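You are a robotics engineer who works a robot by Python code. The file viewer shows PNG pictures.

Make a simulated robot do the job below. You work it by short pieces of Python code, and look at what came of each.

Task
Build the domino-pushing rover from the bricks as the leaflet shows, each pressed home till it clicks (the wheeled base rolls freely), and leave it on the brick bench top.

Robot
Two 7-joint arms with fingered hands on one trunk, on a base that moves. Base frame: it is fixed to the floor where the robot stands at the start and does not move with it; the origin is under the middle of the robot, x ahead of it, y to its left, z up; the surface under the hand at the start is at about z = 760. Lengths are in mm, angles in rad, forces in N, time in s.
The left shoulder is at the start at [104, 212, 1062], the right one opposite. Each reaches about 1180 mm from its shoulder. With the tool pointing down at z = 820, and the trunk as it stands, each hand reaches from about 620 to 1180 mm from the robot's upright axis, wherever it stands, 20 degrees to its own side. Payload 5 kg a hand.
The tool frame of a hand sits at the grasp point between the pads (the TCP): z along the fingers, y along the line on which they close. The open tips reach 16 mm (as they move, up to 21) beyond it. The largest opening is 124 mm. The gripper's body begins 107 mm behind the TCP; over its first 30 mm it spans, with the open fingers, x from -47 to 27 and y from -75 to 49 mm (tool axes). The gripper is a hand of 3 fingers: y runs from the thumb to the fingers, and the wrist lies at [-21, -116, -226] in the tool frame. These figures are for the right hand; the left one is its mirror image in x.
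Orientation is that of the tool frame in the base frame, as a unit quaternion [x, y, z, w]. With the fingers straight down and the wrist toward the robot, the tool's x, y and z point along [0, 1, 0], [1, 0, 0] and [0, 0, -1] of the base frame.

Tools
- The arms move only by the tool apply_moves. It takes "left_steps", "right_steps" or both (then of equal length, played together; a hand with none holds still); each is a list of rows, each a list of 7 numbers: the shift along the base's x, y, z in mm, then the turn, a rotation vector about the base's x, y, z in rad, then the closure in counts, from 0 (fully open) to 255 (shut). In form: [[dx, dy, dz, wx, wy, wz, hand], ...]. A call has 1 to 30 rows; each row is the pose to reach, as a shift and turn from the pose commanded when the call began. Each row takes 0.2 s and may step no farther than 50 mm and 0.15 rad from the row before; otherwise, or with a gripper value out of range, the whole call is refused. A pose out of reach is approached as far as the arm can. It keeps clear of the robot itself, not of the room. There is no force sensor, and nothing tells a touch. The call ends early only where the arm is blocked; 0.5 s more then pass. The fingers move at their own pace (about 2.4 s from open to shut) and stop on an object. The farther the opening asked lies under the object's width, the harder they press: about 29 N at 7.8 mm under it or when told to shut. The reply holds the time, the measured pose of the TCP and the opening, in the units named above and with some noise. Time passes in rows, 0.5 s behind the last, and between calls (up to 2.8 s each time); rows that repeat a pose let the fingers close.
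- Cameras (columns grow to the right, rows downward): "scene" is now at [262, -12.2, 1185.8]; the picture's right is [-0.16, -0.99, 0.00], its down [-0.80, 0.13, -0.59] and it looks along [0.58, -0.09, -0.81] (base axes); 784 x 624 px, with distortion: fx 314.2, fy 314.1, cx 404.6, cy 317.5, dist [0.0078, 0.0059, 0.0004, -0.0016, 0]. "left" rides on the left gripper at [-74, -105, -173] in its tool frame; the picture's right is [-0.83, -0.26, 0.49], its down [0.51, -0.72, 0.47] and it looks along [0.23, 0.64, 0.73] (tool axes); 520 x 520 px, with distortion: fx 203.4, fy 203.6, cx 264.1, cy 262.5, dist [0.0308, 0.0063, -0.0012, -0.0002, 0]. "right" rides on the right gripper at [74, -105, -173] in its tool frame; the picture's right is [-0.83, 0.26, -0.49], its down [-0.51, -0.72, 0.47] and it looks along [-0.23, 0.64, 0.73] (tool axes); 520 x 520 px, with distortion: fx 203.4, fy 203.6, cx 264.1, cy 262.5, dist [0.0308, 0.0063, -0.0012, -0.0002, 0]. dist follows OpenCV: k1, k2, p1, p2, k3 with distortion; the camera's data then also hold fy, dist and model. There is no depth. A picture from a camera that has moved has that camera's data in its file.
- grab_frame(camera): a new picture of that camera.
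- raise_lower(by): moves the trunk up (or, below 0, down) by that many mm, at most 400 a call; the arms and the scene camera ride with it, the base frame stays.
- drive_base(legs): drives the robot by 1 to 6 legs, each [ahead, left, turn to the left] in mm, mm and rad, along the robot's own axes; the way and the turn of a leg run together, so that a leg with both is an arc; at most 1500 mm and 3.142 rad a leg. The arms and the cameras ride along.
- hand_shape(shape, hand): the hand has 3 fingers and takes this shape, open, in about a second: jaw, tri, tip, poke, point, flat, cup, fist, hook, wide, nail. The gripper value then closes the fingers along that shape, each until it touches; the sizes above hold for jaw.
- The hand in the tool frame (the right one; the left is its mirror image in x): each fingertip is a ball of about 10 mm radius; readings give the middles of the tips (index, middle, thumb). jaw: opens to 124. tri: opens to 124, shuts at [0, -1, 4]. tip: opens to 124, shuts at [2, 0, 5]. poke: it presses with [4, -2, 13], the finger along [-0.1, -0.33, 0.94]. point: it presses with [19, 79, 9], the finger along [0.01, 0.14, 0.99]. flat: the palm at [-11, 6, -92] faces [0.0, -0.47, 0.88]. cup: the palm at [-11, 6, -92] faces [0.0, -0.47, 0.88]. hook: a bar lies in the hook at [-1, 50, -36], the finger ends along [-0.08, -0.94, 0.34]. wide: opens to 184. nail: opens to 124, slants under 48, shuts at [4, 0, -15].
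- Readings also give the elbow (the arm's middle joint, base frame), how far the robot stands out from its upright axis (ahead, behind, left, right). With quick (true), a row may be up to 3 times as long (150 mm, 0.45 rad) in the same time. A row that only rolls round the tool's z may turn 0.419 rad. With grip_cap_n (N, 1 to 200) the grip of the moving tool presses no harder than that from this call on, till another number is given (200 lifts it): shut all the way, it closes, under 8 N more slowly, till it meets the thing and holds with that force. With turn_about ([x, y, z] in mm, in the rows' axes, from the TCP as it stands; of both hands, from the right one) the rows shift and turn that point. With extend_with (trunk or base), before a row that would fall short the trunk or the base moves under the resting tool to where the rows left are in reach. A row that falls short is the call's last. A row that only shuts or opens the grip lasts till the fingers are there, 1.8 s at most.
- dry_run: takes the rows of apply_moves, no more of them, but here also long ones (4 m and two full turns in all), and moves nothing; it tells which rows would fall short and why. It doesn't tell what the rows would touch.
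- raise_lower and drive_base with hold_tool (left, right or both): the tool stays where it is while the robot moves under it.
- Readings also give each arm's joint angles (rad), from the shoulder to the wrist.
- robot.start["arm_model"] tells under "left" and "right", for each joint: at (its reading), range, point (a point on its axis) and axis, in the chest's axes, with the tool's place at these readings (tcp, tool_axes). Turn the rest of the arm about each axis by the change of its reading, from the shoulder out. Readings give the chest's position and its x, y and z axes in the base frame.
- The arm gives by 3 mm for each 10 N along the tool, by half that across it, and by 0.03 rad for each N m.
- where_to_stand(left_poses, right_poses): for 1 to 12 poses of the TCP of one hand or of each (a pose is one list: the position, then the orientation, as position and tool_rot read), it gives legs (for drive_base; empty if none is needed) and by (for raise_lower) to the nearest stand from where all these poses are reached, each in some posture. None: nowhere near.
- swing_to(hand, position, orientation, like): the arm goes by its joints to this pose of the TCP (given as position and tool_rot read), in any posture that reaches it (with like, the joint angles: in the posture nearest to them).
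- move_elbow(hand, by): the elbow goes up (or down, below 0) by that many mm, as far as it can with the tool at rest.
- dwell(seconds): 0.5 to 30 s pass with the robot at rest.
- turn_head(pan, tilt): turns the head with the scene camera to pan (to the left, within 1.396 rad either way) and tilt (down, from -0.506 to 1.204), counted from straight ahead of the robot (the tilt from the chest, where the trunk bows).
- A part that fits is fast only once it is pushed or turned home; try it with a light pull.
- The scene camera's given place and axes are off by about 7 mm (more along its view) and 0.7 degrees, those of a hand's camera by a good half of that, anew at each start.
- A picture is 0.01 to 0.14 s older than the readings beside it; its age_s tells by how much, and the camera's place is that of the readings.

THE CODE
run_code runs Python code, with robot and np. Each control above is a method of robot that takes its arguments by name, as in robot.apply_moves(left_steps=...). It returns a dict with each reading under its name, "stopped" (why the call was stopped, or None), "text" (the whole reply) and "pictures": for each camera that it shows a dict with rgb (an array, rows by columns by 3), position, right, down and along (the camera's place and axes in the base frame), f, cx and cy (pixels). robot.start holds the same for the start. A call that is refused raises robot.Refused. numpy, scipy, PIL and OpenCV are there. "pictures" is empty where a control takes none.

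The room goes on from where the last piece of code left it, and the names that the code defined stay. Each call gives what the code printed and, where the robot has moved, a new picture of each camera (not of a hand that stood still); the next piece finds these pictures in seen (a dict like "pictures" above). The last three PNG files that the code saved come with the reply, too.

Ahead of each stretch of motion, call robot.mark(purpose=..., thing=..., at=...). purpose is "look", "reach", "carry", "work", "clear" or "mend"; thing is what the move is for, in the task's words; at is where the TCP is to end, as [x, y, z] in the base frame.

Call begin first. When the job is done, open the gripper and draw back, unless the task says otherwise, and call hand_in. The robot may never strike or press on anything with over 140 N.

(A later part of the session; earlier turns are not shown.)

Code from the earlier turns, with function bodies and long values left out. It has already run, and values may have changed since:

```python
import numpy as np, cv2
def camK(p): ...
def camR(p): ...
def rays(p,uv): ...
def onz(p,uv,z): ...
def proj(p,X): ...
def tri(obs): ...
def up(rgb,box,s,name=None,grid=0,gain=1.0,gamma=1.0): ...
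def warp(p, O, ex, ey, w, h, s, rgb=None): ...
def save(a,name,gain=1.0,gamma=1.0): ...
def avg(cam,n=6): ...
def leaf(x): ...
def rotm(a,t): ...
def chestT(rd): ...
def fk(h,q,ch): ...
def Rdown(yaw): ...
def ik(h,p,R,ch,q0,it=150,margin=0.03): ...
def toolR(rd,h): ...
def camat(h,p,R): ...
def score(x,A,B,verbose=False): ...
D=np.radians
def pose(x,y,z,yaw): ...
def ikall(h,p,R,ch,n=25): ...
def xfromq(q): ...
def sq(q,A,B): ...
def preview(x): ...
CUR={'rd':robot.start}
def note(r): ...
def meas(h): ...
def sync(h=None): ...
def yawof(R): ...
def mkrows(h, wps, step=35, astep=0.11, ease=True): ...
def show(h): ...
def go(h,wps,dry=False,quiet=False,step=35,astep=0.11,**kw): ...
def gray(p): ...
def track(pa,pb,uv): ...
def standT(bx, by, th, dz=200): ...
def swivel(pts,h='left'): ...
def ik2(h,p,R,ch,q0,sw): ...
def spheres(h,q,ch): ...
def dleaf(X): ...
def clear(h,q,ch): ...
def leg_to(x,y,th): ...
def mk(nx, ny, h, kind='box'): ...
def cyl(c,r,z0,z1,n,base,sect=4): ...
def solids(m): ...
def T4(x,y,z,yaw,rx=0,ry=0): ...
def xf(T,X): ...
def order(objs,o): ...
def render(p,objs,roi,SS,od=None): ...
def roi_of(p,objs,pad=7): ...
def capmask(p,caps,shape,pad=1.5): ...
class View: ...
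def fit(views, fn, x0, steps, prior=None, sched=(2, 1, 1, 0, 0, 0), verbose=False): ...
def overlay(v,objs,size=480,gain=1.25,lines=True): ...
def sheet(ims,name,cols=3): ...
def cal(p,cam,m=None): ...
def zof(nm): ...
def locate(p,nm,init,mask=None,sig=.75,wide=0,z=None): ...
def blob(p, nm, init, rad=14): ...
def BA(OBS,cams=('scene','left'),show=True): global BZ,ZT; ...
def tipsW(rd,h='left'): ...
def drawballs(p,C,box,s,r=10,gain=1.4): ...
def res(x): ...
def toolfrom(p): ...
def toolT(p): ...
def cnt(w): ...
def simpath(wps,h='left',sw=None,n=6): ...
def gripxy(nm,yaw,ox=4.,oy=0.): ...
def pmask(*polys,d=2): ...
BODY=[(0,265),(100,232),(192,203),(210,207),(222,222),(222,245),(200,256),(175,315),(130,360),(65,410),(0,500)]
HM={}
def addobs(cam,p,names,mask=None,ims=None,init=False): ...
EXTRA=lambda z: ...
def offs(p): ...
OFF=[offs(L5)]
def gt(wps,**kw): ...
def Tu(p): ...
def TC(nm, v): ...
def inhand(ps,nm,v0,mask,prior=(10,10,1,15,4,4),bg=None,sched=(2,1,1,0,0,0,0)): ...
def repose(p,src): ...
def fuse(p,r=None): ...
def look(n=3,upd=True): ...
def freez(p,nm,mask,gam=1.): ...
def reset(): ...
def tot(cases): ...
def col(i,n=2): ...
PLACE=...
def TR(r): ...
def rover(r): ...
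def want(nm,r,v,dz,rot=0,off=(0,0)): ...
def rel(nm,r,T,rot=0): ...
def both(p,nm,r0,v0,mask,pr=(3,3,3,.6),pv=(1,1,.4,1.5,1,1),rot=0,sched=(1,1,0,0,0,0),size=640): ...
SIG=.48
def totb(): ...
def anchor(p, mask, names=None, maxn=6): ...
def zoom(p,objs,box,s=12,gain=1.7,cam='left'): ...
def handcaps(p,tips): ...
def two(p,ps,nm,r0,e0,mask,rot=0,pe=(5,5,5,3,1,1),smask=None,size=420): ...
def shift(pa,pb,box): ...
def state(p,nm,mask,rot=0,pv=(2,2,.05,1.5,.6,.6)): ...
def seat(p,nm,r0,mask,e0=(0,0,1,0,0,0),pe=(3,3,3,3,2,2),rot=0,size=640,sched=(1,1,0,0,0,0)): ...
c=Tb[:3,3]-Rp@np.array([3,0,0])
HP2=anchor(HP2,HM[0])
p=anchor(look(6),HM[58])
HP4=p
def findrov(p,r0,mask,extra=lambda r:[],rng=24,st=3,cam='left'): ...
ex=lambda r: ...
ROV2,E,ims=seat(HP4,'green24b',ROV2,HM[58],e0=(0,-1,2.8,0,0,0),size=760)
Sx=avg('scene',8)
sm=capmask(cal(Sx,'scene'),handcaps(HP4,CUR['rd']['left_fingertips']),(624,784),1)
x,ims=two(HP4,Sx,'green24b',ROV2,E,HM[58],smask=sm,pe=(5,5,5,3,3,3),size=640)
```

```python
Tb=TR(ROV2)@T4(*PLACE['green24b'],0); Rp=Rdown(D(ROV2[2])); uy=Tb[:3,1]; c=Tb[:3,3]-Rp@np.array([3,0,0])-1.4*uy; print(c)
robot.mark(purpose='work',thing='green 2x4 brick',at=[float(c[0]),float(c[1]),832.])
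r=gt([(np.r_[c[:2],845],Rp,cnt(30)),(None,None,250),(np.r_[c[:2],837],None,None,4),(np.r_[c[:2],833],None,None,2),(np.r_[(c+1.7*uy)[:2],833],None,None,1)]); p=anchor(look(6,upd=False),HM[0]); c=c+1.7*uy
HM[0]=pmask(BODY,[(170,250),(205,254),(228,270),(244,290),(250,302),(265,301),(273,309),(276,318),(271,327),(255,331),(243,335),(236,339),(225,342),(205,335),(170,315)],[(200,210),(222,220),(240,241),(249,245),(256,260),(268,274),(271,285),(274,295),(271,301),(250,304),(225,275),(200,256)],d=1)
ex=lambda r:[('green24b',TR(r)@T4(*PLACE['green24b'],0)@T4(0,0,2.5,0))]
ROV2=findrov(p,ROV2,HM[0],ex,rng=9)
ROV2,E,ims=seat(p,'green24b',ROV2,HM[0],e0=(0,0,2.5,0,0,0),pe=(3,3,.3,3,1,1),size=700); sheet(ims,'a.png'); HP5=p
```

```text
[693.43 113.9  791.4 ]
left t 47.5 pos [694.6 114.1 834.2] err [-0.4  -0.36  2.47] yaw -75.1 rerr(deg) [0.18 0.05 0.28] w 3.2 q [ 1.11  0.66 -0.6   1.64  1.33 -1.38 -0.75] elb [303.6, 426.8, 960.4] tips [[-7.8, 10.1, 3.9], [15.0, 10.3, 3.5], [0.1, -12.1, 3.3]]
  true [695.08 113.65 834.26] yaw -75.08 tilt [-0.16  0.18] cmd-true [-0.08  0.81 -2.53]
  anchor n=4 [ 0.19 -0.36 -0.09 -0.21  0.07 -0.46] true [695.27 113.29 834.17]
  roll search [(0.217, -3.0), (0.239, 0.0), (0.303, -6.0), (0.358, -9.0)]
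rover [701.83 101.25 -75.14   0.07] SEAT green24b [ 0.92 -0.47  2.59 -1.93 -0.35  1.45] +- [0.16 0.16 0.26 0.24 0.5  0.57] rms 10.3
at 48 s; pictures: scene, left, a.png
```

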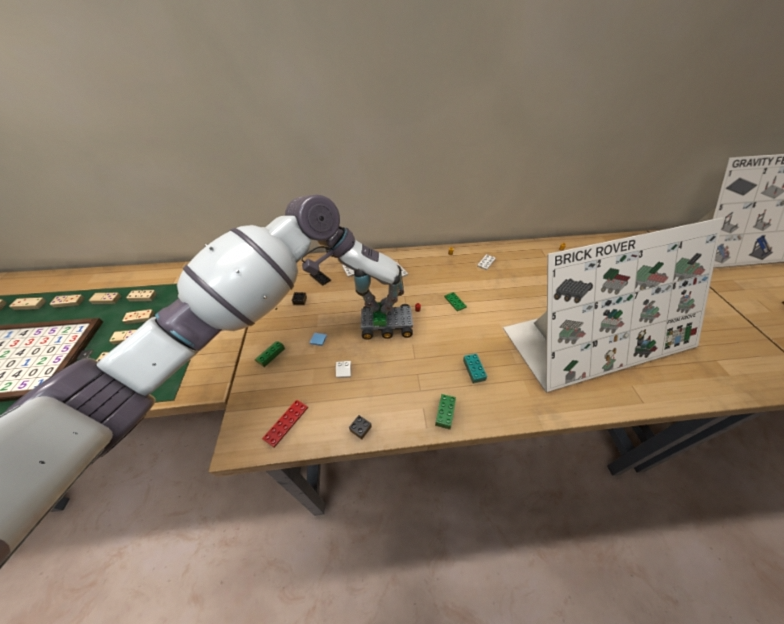

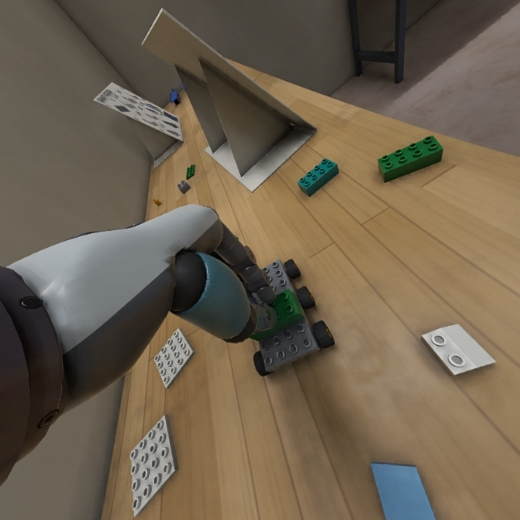

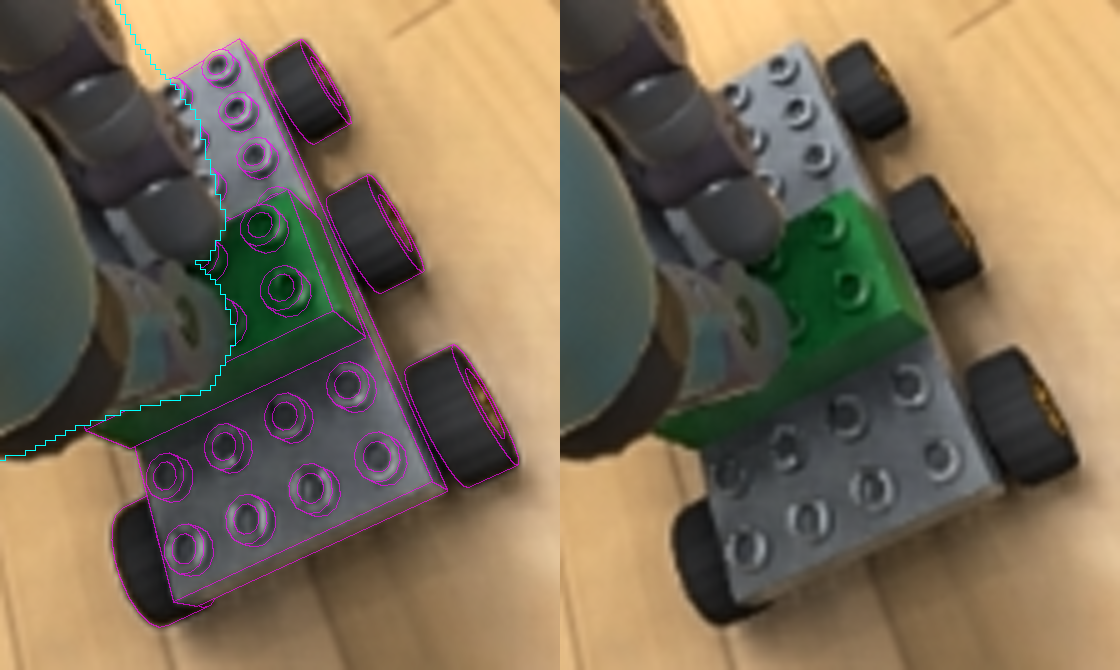

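```python
HT=[]
for z in(820,813,807):
    r=gt([(np.r_[c[:2],z],None,None,3.5)]); p=anchor(look(4,upd=False),HM[0]); HT.append(p)
    ROV2=findrov(p,ROV2,HM[0],ex,rng=6); ROV2,E,ims=seat(p,'green24b',ROV2,HM[0],e0=E,pe=(3,3,2,3,1,1)); print()
    if toolfrom(p)[0][2]<831.5: break
sheet([np.array(up(q_['rgb'],(235,250,335,375),5,gain=1.6)) for q_ in HT],'a.png')
```

```text
left t 48.8 pos [695.4 111.8 832.5] err [ 0.4  -2.66 13.77] yaw -75.6 rerr(deg) [-0.19 -0.69 -0.28] w 1.3 q [ 1.11  0.67 -0.61  1.64  1.34 -1.35 -0.77] elb [301.0, 430.7, 962.8] tips [[-9.0, 11.0, 4.8], [15.9, 7.9, 3.1], [-0.8, -13.9, 3.6]]
  true [695.86 112.05 832.71] yaw -75.62 tilt [ 0.67 -0.14] cmd-true [ -0.86   2.41 -13.98]
  anchor n=4 [-0.37  0.27 -0.1   0.09  0.12 -0.02] true [695.49 112.32 832.62]
  roll search [(0.2, 0.0), (0.248, -3.0), (0.328, -6.0), (0.347, 3.0)]
rover [701.65 101.96 -75.13   0.1 ] SEAT green24b [ 0.58 -0.85  3.61 -2.09  0.33  2.34] +- [0.22 0.19 0.43 0.28 0.47 0.59] rms 10.3

left t 49.7 pos [695.8 111.4 832.2] err [ 0.8  -3.06 20.47] yaw -75.5 rerr(deg) [-0.24 -1.16 -0.17] w 3.1 q [ 1.11  0.67 -0.61  1.64  1.33 -1.35 -0.77] elb [300.2, 429.0, 961.8] tips [[-8.0, 11.8, 5.4], [15.9, 7.9, 3.1], [-0.8, -13.9, 3.6]]
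  true [696.21 111.72 832.67] yaw -75.51 tilt [ 1.15 -0.26] cmd-true [ -1.21   2.75 -20.94]
  anchor n=4 [-0.49 -0.16  0.35 -0.47  0.26 -1.36] true [695.72 111.55 833.02]
  roll search [(0.171, 0.0), (0.194, 3.0), (0.242, -3.0), (0.312, 6.0)]
rover [702.1  100.71 -75.17  -0.01] SEAT green24b [ 0.6  -0.98  3.83 -2.91 -0.64  4.42] +- [0.24 0.2  0.37 0.28 0.46 0.48] rms 8.6

left t 52.1 pos [695.8 111.5 832.1] err [ 0.8  -2.96 26.37] yaw -75.6 rerr(deg) [-0.2  -1.5  -0.29] w 3.4 q [ 1.11  0.67 -0.61  1.64  1.33 -1.35 -0.78] elb [300.2, 429.0, 961.8] tips [[-9.0, 11.3, 5.4], [14.7, 5.9, 1.4], [0.7, -7.2, 1.9]]
  true [696.37 111.73 831.51] yaw -75.63 tilt [ 1.39 -0.1 ] cmd-true [ -1.36   2.73 -25.78]
  anchor n=4 [-0.35 -0.09  0.   -0.12  0.24 -0.25] true [696.02 111.64 831.52]
  roll search [(0.167, -3.0), (0.261, -6.0), (0.315, 0.0), (0.421, 3.0)]
rover [701.15 103.87 -75.11   0.18] SEAT green24b [ 0.32 -1.1   2.91 -1.81 -2.03  3.11] +- [0.18 0.15 0.28 0.26 0.4  0.47] rms 9.8
at 52 s; pictures: scene, right, a.png
```

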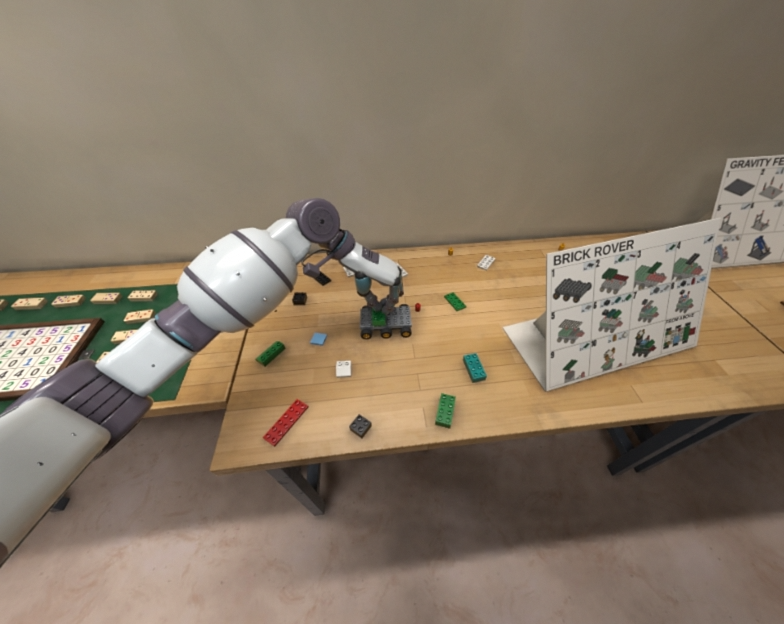

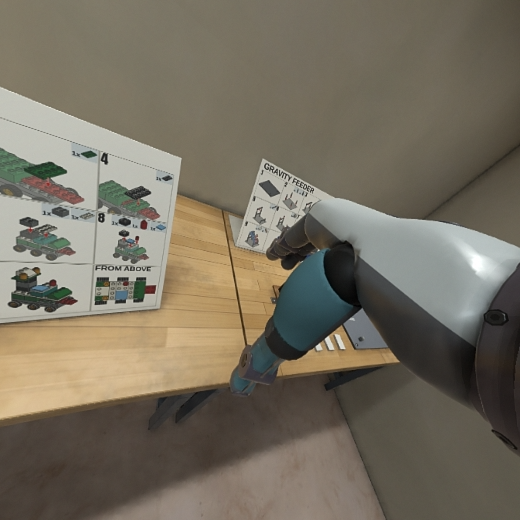

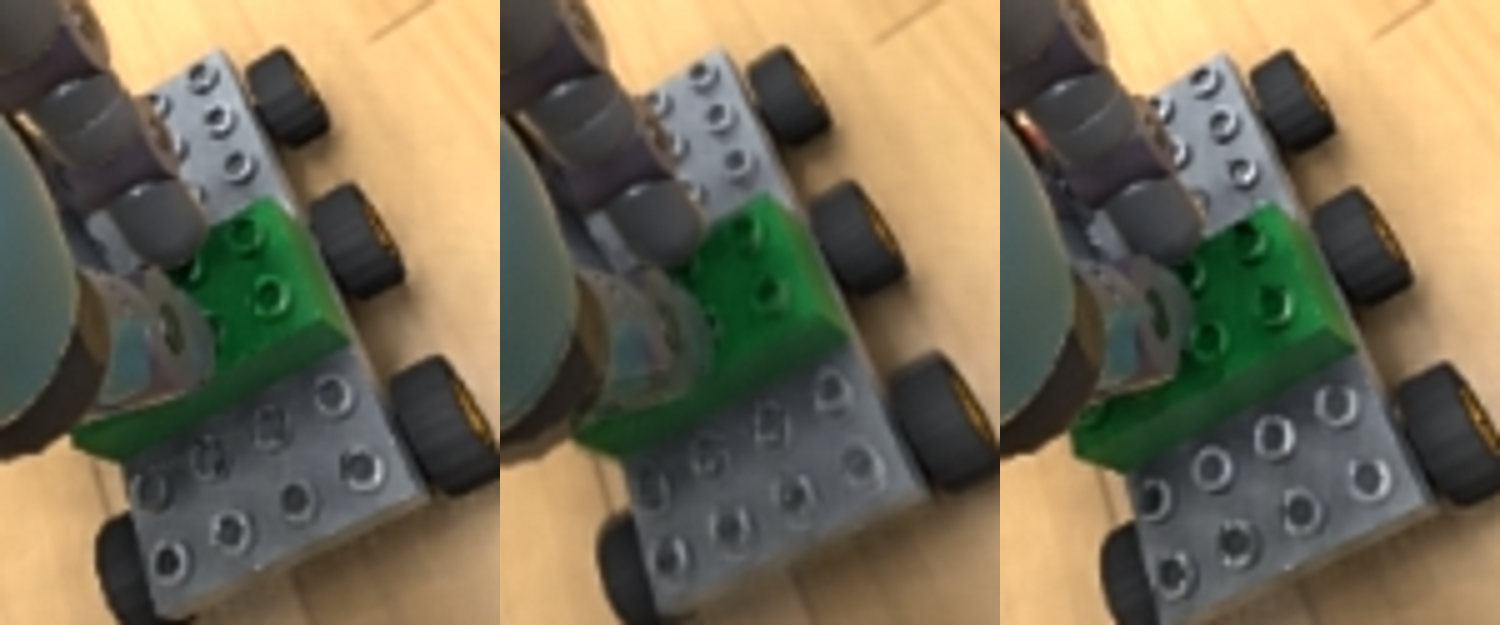

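```python
robot.mark(purpose='mend',thing='green 2x4 brick',at=[float(c[0]),float(c[1]),812.])
Re=Rdown(D(ROV2[2]+90)); Tb=TR(ROV2)@T4(*PLACE['green24b'],0); ce=Tb[:3,3]-Re@np.array([4,0,0])
wps=[(np.r_[c[:2],830],None,None,6),(np.r_[c[:2],842],None,None,4),(np.r_[c[:2],856],None,None,14),(np.r_[ce[:2],856],Re,cnt(90))]
simpath(wps[-1:]); r=gt(wps); p=look(6); HP6=p
up(p['rgb'],(200,230,380,400),5.5,'a.png',grid=20,gain=1.4)
```

```text
sim [698.07 115.47 856.  ] True [ 1.07  0.64 -0.72  1.96  0.35 -1.62  1.02] sw 52 leaf/wall/bench [237. 228. 110.]
left t 57.2 pos [697.7 114.7 856.5] err [-0.3  -0.89  1.77] yaw 15.1 rerr(deg) [-0.26 -0.21  0.41] w 68.0 q [ 0.96  0.51 -0.55  1.97  0.23 -1.67  0.87] elb [273.1, 369.2, 893.9] tips [[-9.0, 46.4, 4.7], [15.6, 45.8, 5.4], [0.6, -46.1, 4.4]]
  true [697.73 114.45 856.  ] yaw 14.95 tilt [ 0.05 -0.14] cmd-true [ 0.27  1.14 -1.27]
at 57 s; pictures: scene, right, left, a.png
```

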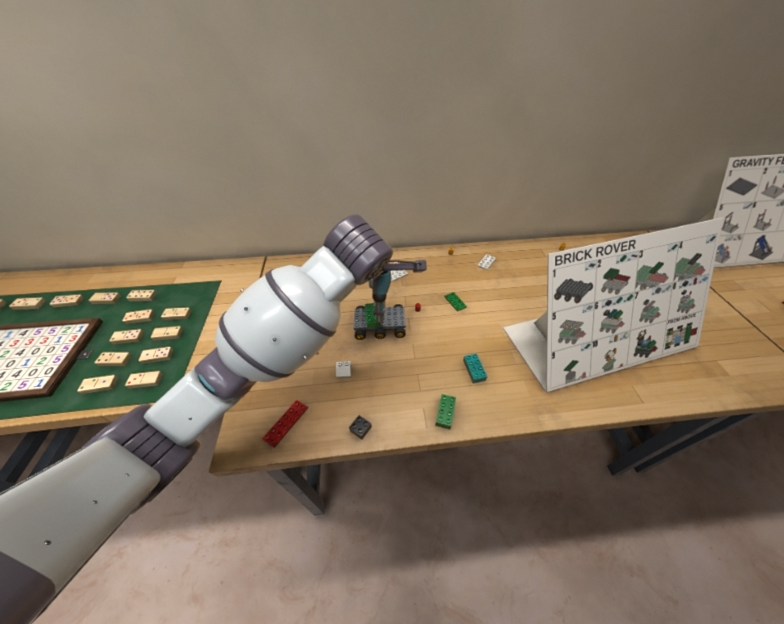

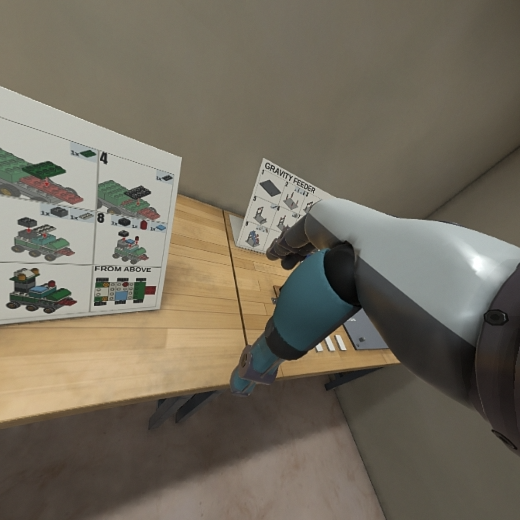

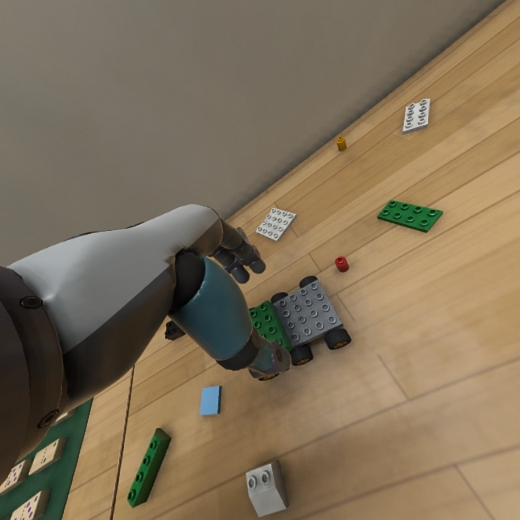

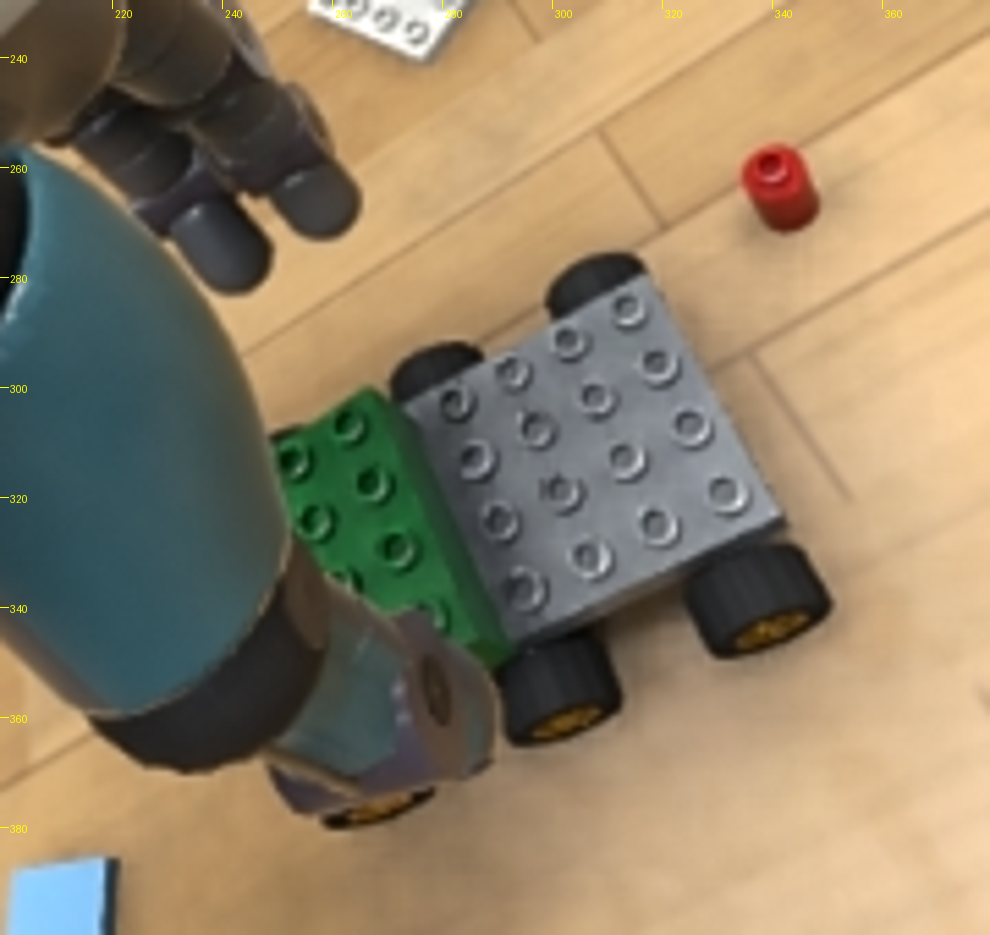

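```python
p=look(8); 
HM[90]=pmask(BODY,[(170,250),(205,254),(228,275),(244,300),(253,328),(264,338),(278,343),(289,355),(293,366),(288,377),(272,382),(253,381),(244,372),(230,372),(214,360),(170,315)],[(200,210),(222,220),(245,232),(258,246),(266,263),(261,272),(250,272),(246,282),(236,283),(225,272),(200,256)],d=2)
p=anchor(p,HM[90]); HP7=p; OFF[0]=offs(p)
ROV2=findrov(p,ROV2,HM[90],ex,rng=24)
ROV2,E,ims=seat(p,'green24b',ROV2,HM[90],e0=(0,-1,2.5,0,0,0),pe=(4,4,3,5,3,3),size=760,sched=(2,1,1,0,0,0,0,0)); sheet(ims,'a.png')
Sx=avg('scene',8); u=proj(cal(Sx,'scene'),TR(ROV2)[:3,3])[0].astype(int)
sheet(zoom(Sx,rover(ROV2)+[('green24b',TR(ROV2)@T4(*PLACE['green24b'],0)@TC('green24b',E))],(u[0]-32,u[1]-28,u[0]+30,u[1]+20),12,1.6,'scene'),'b.png')
```

```text
true [697.73 114.45 856.  ] yaw 14.95 tilt [ 0.05 -0.14] cmd-true [ 0.27  1.14 -1.27]
  anchor n=5 [ 1.12  0.96 -0.21  0.35 -0.12 -0.96] true [698.85 115.41 855.79]
  roll search [(0.163, -15.0), (0.262, -12.0), (0.279, -18.0), (0.325, -21.0)]
rover [697.15 118.19 -75.18   0.14] SEAT green24b [-2.03 -4.1   1.66  4.68  0.6  -0.61] +- [0.19 0.24 0.38 0.21 0.38 0.5 ] rms 9.2
at 57 s; pictures: a.png, b.png
```

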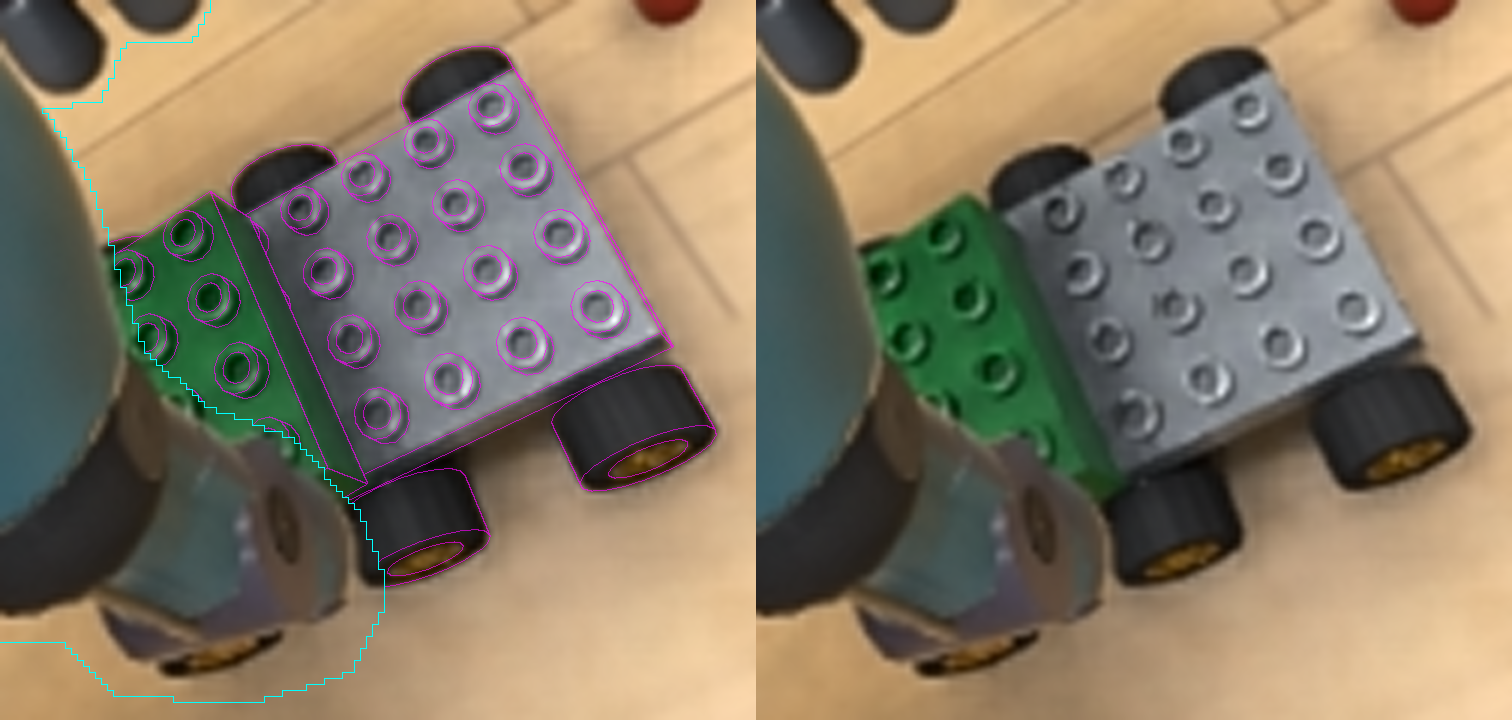

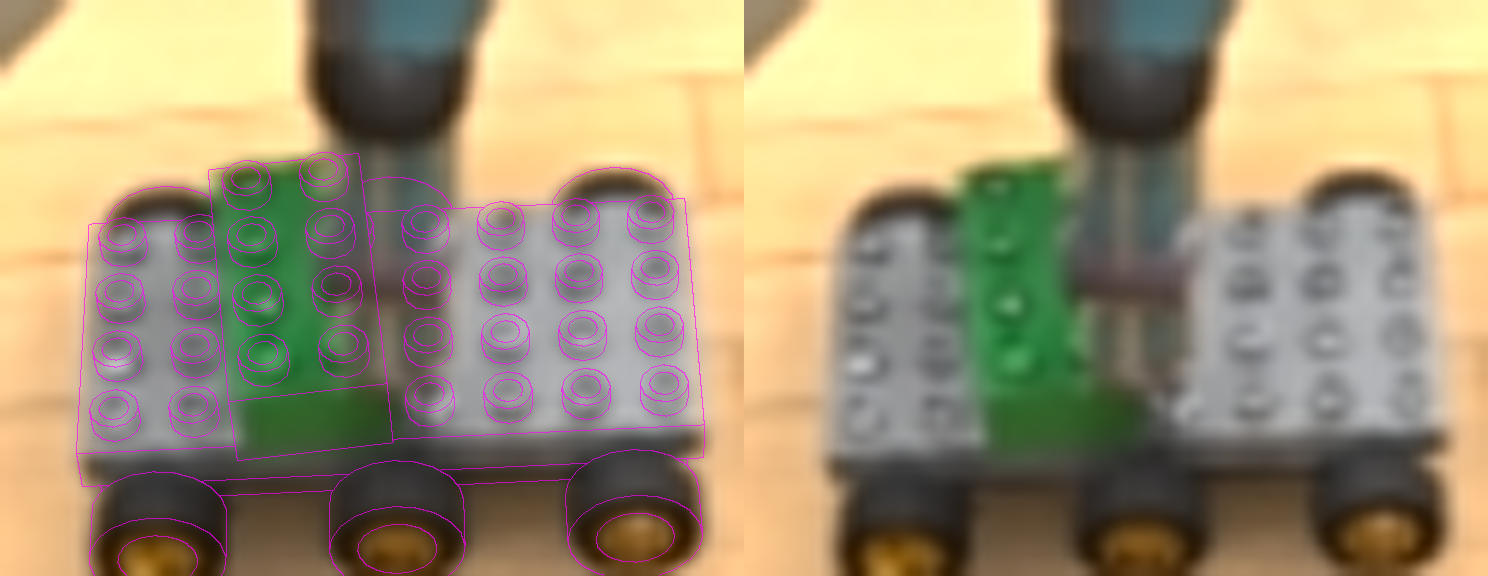

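```python
Tb=TR(ROV2)@T4(*PLACE['green24b'],0)@TC('green24b',[-2.2,-4.5,2.3,4.68,0,0]); Re=Rdown(D(ROV2[2]+4.68+90)); ce=Tb[:3,3]-Re@np.array([4,0.3,0]); print(ce)
r=gt([(np.r_[ce[:2],835],Re,cnt(84),12),(np.r_[ce[:2],814],None,None,7)]); A1=look(4)
r=gt([(None,None,255)]); A2=look(3,upd=False)
r=gt([(np.r_[ce[:2],826],None,None,6)]); A3=look(6)
sheet([np.array(up(q_['rgb'],(215,235,345,385),4,grid=20,gain=1.5)) for q_ in(A1,A2,A3)],'a.png')
```

```text
[689.19 130.77 793.73]
left t 59.1 pos [688.9 129.5 813.4] err [ 0.55 -1.45  0.46] yaw 19.4 rerr(deg) [ 0.36 -0.23  0.07] w 84.1 q [ 0.9   0.52 -0.55  1.95  0.16 -1.64  0.93] elb [252.6, 367.7, 882.1] tips [[-9.3, 51.5, 4.5], [16.0, 51.4, 4.4], [0.2, -53.3, 4.2]]
  true [688.87 129.23 813.73] yaw 19.35 tilt [-0.01  0.43] cmd-true [-0.52  1.72 -0.8 ]
left t 60.6 pos [688.7 129.8 813.6] err [ 0.35 -1.15  0.66] yaw 19.4 rerr(deg) [ 0.36 -0.23  0.07] w 57.8 q [ 0.9   0.52 -0.55  1.95  0.16 -1.64  0.93] elb [248.7, 370.8, 880.6] tips [[-7.8, 38.2, 4.5], [15.6, 38.4, 4.7], [-0.6, -41.1, 3.4]]
  true [688.56 129.91 813.77] yaw 19.37 tilt [-0.02  0.43] cmd-true [-0.21  1.04 -0.83]
left t 61.6 pos [690.1 129.8 825.4] err [ 1.42 -2.68  0.2 ] yaw 19.4 rerr(deg) [ 0.36 -0.23  0.07] w 53.3 q [ 0.91  0.52 -0.55  1.96  0.18 -1.66  0.93] elb [254.8, 373.7, 888.3] tips [[-8.7, 37.5, 4.5], [15.0, 37.8, 5.3], [0.1, -40.3, 4.2]]
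  true [689.57 130.42 825.78] yaw 19.30 tilt [-0.   0.4] cmd-true [-0.89  2.07 -0.58]
at 62 s; pictures: scene, left, a.png
```

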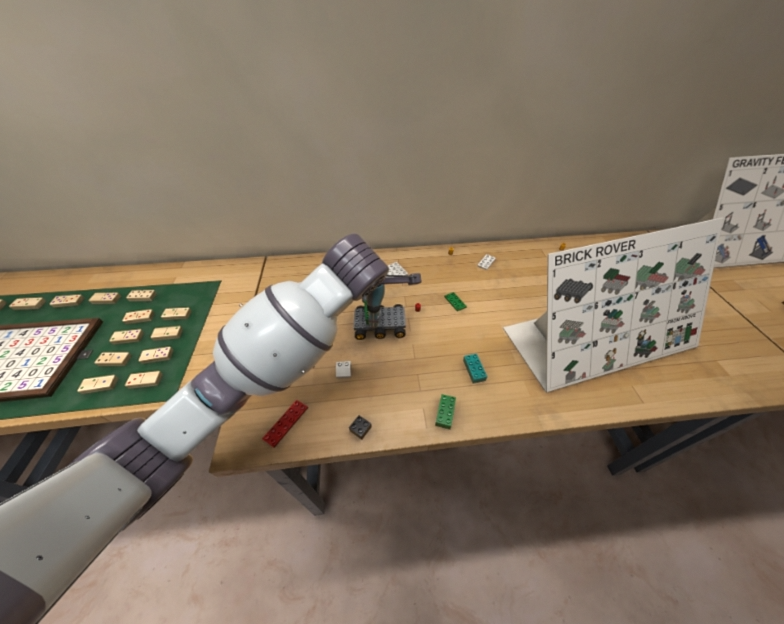

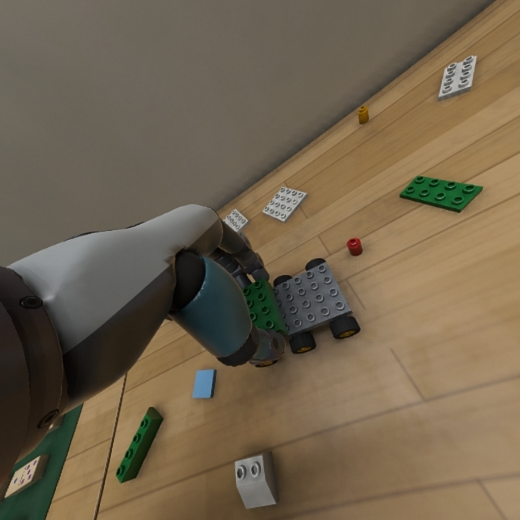

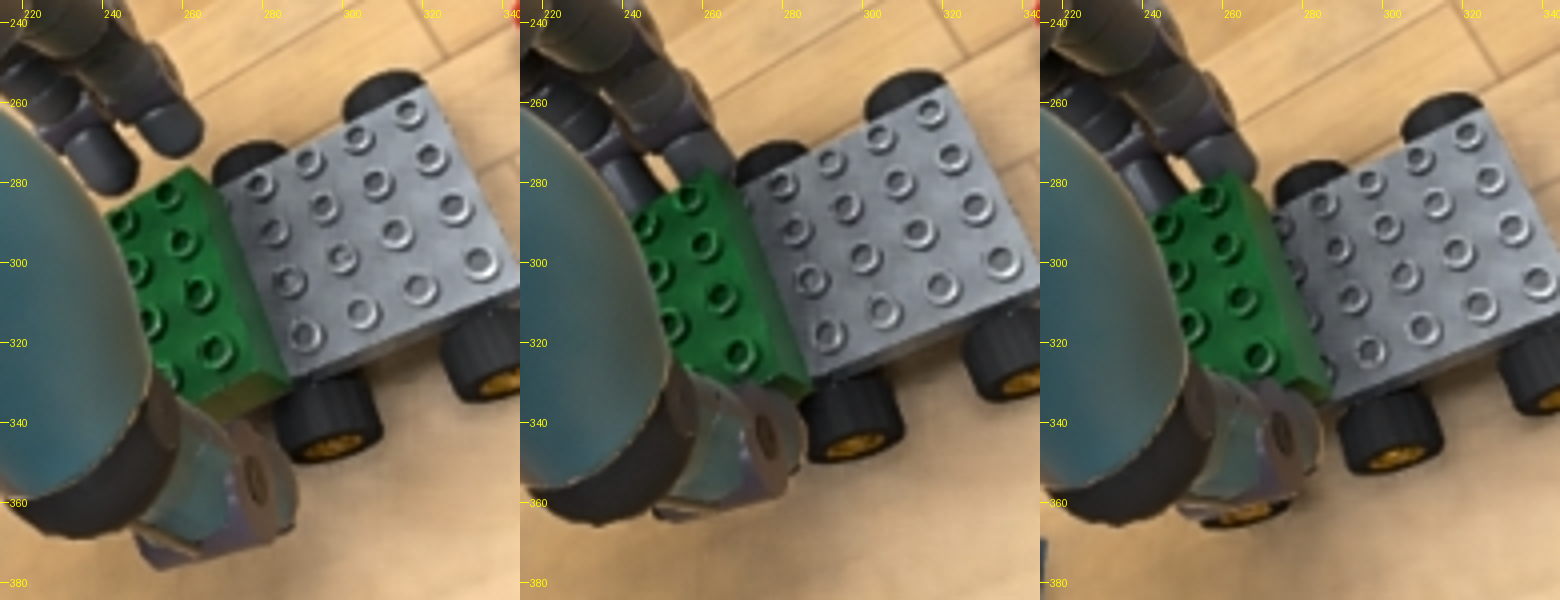

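```python
HM[84]=pmask(BODY,[(170,250),(205,254),(228,275),(244,300),(252,325),(259,333),(266,340),(276,340),(284,347),(288,358),(286,367),(277,373),(254,377),(247,367),(230,369),(214,358),(170,315)],[(200,210),(222,220),(245,232),(258,247),(265,266),(260,274),(250,274),(248,280),(242,284),(234,281),(225,272),(200,256)],d=1)
HM[64]=pmask(BODY,[(170,250),(205,254),(228,275),(244,300),(251,323),(258,328),(266,330),(274,330),(282,337),(285,346),(283,353),(276,360),(250,364),(243,363),(230,366),(214,357),(170,315)],[(200,210),(222,220),(243,232),(256,250),(267,272),(268,279),(264,280),(261,276),(254,280),(243,287),(238,290),(225,275),(200,256)],d=1)
A1=anchor(A1,HM[84]); r1,E1,im1=seat(A1,'green24b',ROV2,HM[84],e0=(-2,-4.3,2.3,4.7,0,0),pe=(4,4,3,5,3,3),size=500)
A2=anchor(A2,HM[64]); A3=anchor(A3,HM[64]); OFF[0]=offs(A3)
z0=793.7-toolfrom(A2)[0][2]; print(z0)
r2,v2,im2=both(A2,'green24b',r1,[-1.5,4,z0,-90,0,0],HM[64],pv=(3,3,.4,4,2,2),size=500)
ROV2,VH,im3=both(A3,'green24b',r1,[-1.5,4,z0,-90,0,0],HM[64],pv=(3,3,.6,4,2,2),size=500); sheet([im1[0],im2[0],im3[0]],'a.png')
```

```text
anchor n=5 [ 0.36  0.82 -0.48  0.14  0.28 -0.26] true [689.23 130.05 813.25]
rover [697.   118.19 -75.15   0.1 ] SEAT green24b [-1.78 -4.45  2.3   4.83  0.4  -0.28] +- [0.12 0.13 0.19 0.14 0.19 0.29] rms 9.3
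  anchor n=5 [ 0.5   0.43 -0.25 -0.1   0.01 -0.68] true [689.06 130.34 813.52]
  anchor n=5 [ 0.63  1.05  0.26 -0.01 -0.05 -0.33] true [690.2  131.46 826.04]
-19.815746095264558
rover [697.11 118.02 -75.16  -0.  ] +- [0.04 0.03 0.03 0.08] hand [ -0.63   3.69 -19.54 -89.79  -1.    -1.13] +- [0.14 0.11 0.19 0.16 0.36 0.28] rms 8.8
  REL(x,y,z,yaw,rx,ry) [-1.59 -5.3   2.71  4.69  1.27 -0.56]
rover [697.14 118.11 -75.19  -0.09] +- [0.03 0.03 0.03 0.08] hand [ -1.1    3.86 -19.55 -90.32  -0.33  -0.65] +- [0.16 0.11 0.21 0.16 0.35 0.29] rms 9.0
  REL(x,y,z,yaw,rx,ry) [-2.53 -4.55 15.31  4.15  0.78  0.08]
at 62 s; pictures: a.png
```

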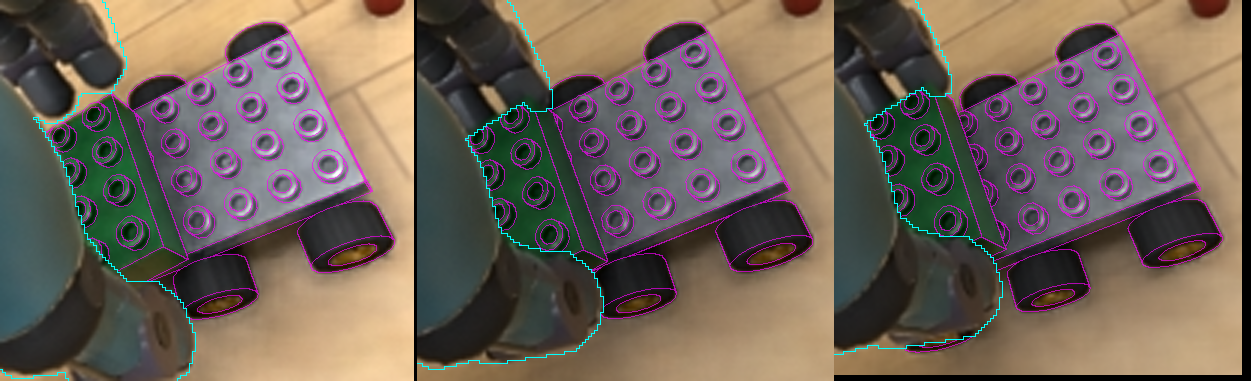

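```python
VH=np.array([-1.05,3.86,-19.6,-90.3,-.2,-.4])
p1,R1_=want('green24b',ROV2,VH,9); p2,_=want('green24b',ROV2,VH,5)
r=gt([(p1,R1_,None,5),(p2,R1_,None,2)]); A4=anchor(look(6),HM[64]); OFF[0]=offs(A4)
ROV2,V2,ims=both(A4,'green24b',ROV2,VH,HM[64],pv=(1,1,.2,1,.5,.5)); sheet(ims,'a.png')
```

```text
left t 62.9 pos [695.5 129.  815.2] err [ 1.87 -2.13  0.26] yaw 15.0 rerr(deg) [ 0.1  -0.11 -0.19] w 53.3 q [ 0.91  0.54 -0.55  1.94  0.22 -1.6   0.87] elb [252.4, 375.9, 887.0] tips [[-8.7, 37.5, 4.5], [15.0, 37.8, 5.3], [0.1, -40.3, 4.2]]
  true [694.89 129.9  815.42] yaw 14.98 tilt [-0.49 -0.02] cmd-true [-1.26  1.23 -0.47]
  anchor n=4 [-0.41  0.21  0.36 -0.43 -0.35  0.75] true [694.48 130.11 815.78]
rover [696.59 117.84 -75.14   0.34] +- [0.03 0.03 0.02 0.07] hand [ -0.99   4.03 -19.63 -90.54   0.01  -0.69] +- [0.13 0.1  0.15 0.17 0.31 0.25] rms 9.1
  REL(x,y,z,yaw,rx,ry) [-0.46  0.07  4.53 -0.38  0.22  0.09]
at 63 s; pictures: scene, left, a.png
```

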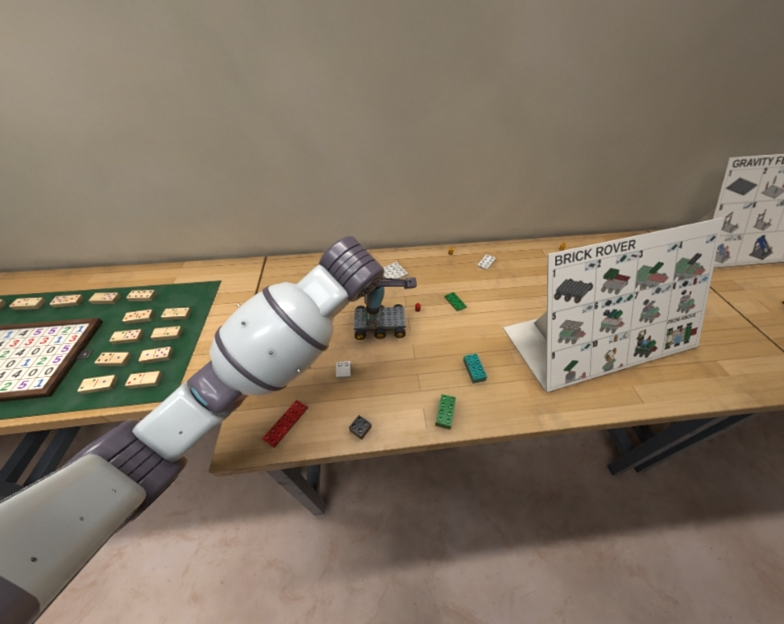

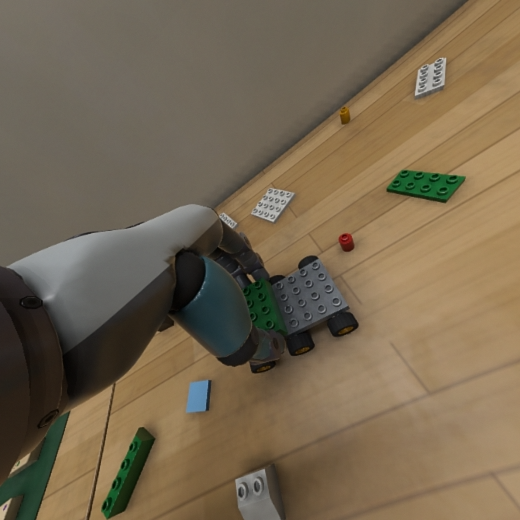

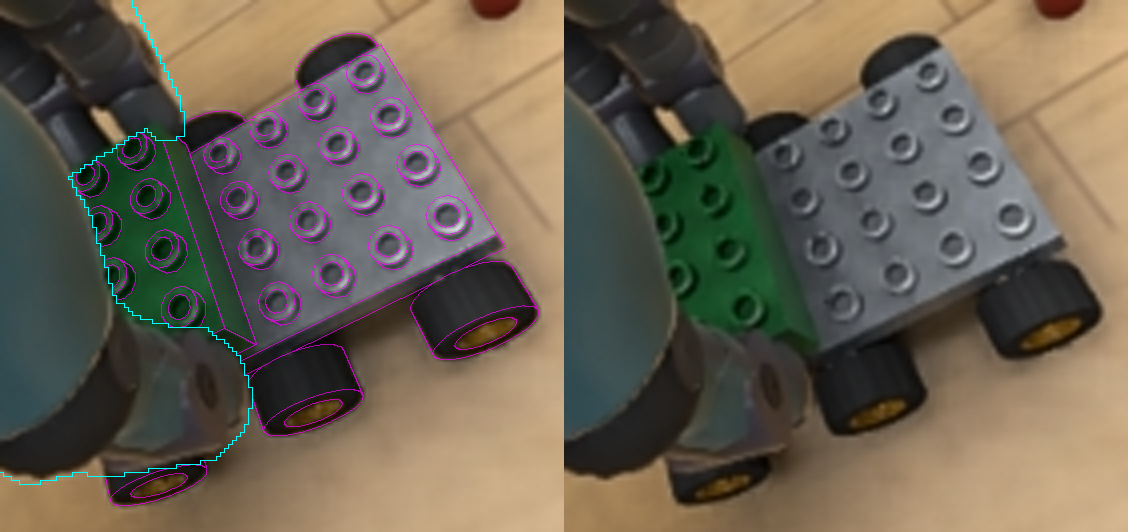

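```python
VH=np.array([-1.0,3.97,-19.6,-90.45,-.1,-.55]); p0,R1_=want('green24b',ROV2,VH,0); AS=[]
robot.mark(purpose='work',thing='green 2x4 brick',at=[float(v) for v in p0])
r=gt([(p0+[0,0,4],R1_,None,2)]+[(p0+[0,0,1],R1_,None,1.5)],quiet=True)
for dz in(None,-4,-10):
    if dz is not None: r=gt([(p0+[0,0,dz],None,None,2.5)],quiet=True)
    p=anchor(look(4,upd=False),HM[64]); AS.append(p)
    ROV2,V2,ims=both(p,'green24b',ROV2,VH,HM[64],pv=(2,2,1.5,2,2,2)); print()
sheet([np.array(up(q_['rgb'],(230,260,330,370),5,gain=1.6)) for q_ in AS],'a.png')
```

```text
true [694.91 129.9  813.32] yaw 15.50 tilt [-0.42 -0.1 ] cmd-true [-1.17  0.87 -1.94]
  anchor n=4 [-0.56  0.35  0.33 -0.19 -0.17  0.57] true [694.35 130.25 813.65]
rover [696.73 117.71 -75.13   0.21] +- [0.03 0.03 0.02 0.07] hand [ -1.01   3.84 -19.58 -90.07  -0.09  -0.86] +- [0.18 0.14 0.23 0.17 0.38 0.3 ] rms 9.2
  REL(x,y,z,yaw,rx,ry) [-0.54 -0.14  2.57  0.59  0.44 -0.08]

  true [694.46 128.56 813.07] yaw 15.33 tilt [-0.11 -0.08] cmd-true [-0.72  2.21 -6.69]
  anchor n=4 [ 0.22  0.9   0.13 -0.39 -0.46  2.12] true [694.68 129.45 813.21]
rover [696.9  116.91 -75.17   0.29] +- [0.03 0.03 0.02 0.07] hand [ -1.86   3.38 -18.4  -89.64   0.03  -0.49] +- [0.17 0.12 0.23 0.17 0.37 0.29] rms 9.4
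  REL(x,y,z,yaw,rx,ry) [-0.03 -0.79  3.22  0.98  0.38 -0.05]

  true [694.85 128.32 813.42] yaw 15.48 tilt [ 0.19 -0.17] cmd-true [ -1.11   2.45 -13.04]
  anchor n=4 [-0.2   0.65 -0.71  0.25  0.39  0.54] true [694.65 128.97 812.71]
rover [696.92 116.4  -75.14   0.37] +- [0.03 0.03 0.02 0.07] hand [ -0.97   3.91 -19.08 -89.88   0.24  -1.04] +- [0.18 0.15 0.24 0.18 0.43 0.32] rms 9.0
  REL(x,y,z,yaw,rx,ry) [-0.62  0.23  1.96  0.77  1.15  0.06]
at 65 s; pictures: scene, left, a.png
```

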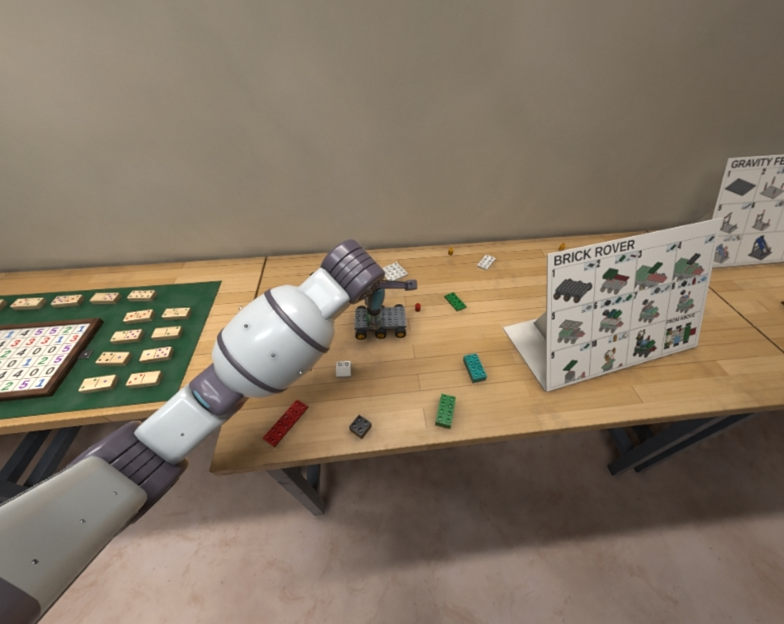

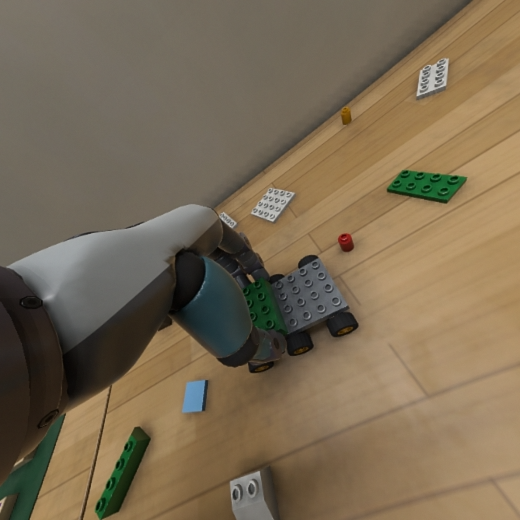

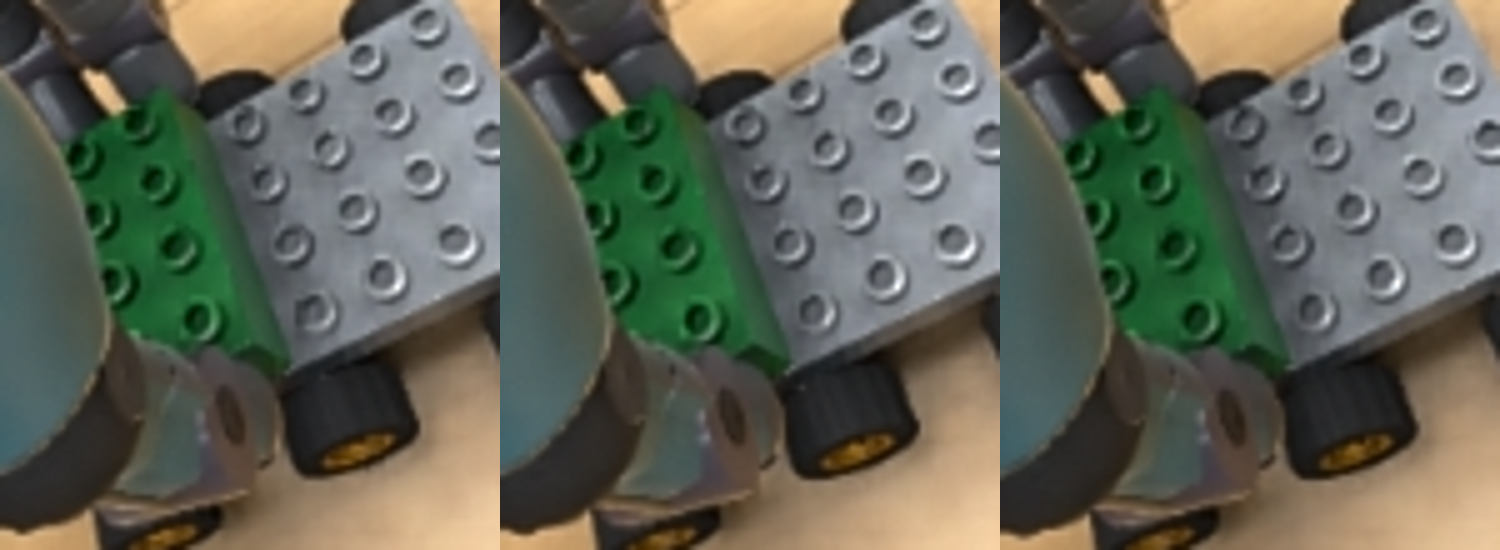

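```python
for dz in(-16,-22):
    r=gt([(p0+[0,0,dz],None,None,3)]); p=anchor(look(4,upd=False),HM[64]); AS.append(p)
    ROV2,V2,ims=both(p,'green24b',ROV2,V2,HM[64],pv=(2,2,2.5,2,2,2)); print()
    if toolfrom(p)[0][2]<811.2: break
sheet([np.array(up(q_['rgb'],(230,260,330,370),5,gain=1.6)) for q_ in AS[2:]],'a.png')
```

```text
left t 65.6 pos [694.8 129.2 812.9] err [ 1.06 -1.57 18.52] yaw 15.5 rerr(deg) [-0.04 -0.95  0.1 ] w 53.8 q [ 0.9   0.53 -0.55  1.93  0.21 -1.58  0.88] elb [252.8, 375.8, 882.5] tips [[-9.3, 36.5, 5.7], [15.0, 37.8, 5.3], [-0.4, -41.1, 2.6]]
  true [694.82 129.31 812.49] yaw 15.50 tilt [ 0.26 -0.23] cmd-true [ -1.08   1.46 -18.11]
  anchor n=4 [-0.01  0.07 -0.46 -0.18 -0.08  0.4 ] true [694.81 129.38 812.04]
rover [696.81 116.75 -75.12   0.39] +- [0.03 0.03 0.02 0.07] hand [ -1.75   3.61 -17.65 -89.93   0.35  -0.59] +- [0.19 0.14 0.24 0.18 0.4  0.32] rms 9.4
  REL(x,y,z,yaw,rx,ry) [-0.28 -0.32  2.69  0.71  0.78  0.05]

left t 66.4 pos [695.6 129.4 809.4] err [ 1.86 -1.37 21.02] yaw 15.5 rerr(deg) [-0.01 -1.11  0.1 ] w 54.2 q [ 0.9   0.53 -0.55  1.93  0.2  -1.57  0.88] elb [247.4, 373.7, 883.8] tips [[-9.3, 36.5, 5.7], [14.6, 36.7, 4.5], [-0.4, -41.1, 2.6]]
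  true [695.72 129.29 809.26] yaw 15.47 tilt [ 0.4  -0.23] cmd-true [ -1.98   1.48 -20.88]
  anchor n=4 [-0.39  0.38 -0.17 -0.    0.13  0.87] true [695.32 129.67 809.09]
rover [696.82 116.91 -75.13   0.28] +- [0.03 0.02 0.02 0.07] hand [ -2.29   3.77 -14.97 -89.66   0.62  -0.28] +- [0.19 0.15 0.26 0.22 0.46 0.36] rms 8.7
  REL(x,y,z,yaw,rx,ry) [-0.48 -0.38  2.52  0.99  0.6   0.29]
at 66 s; pictures: scene, left, a.png
```

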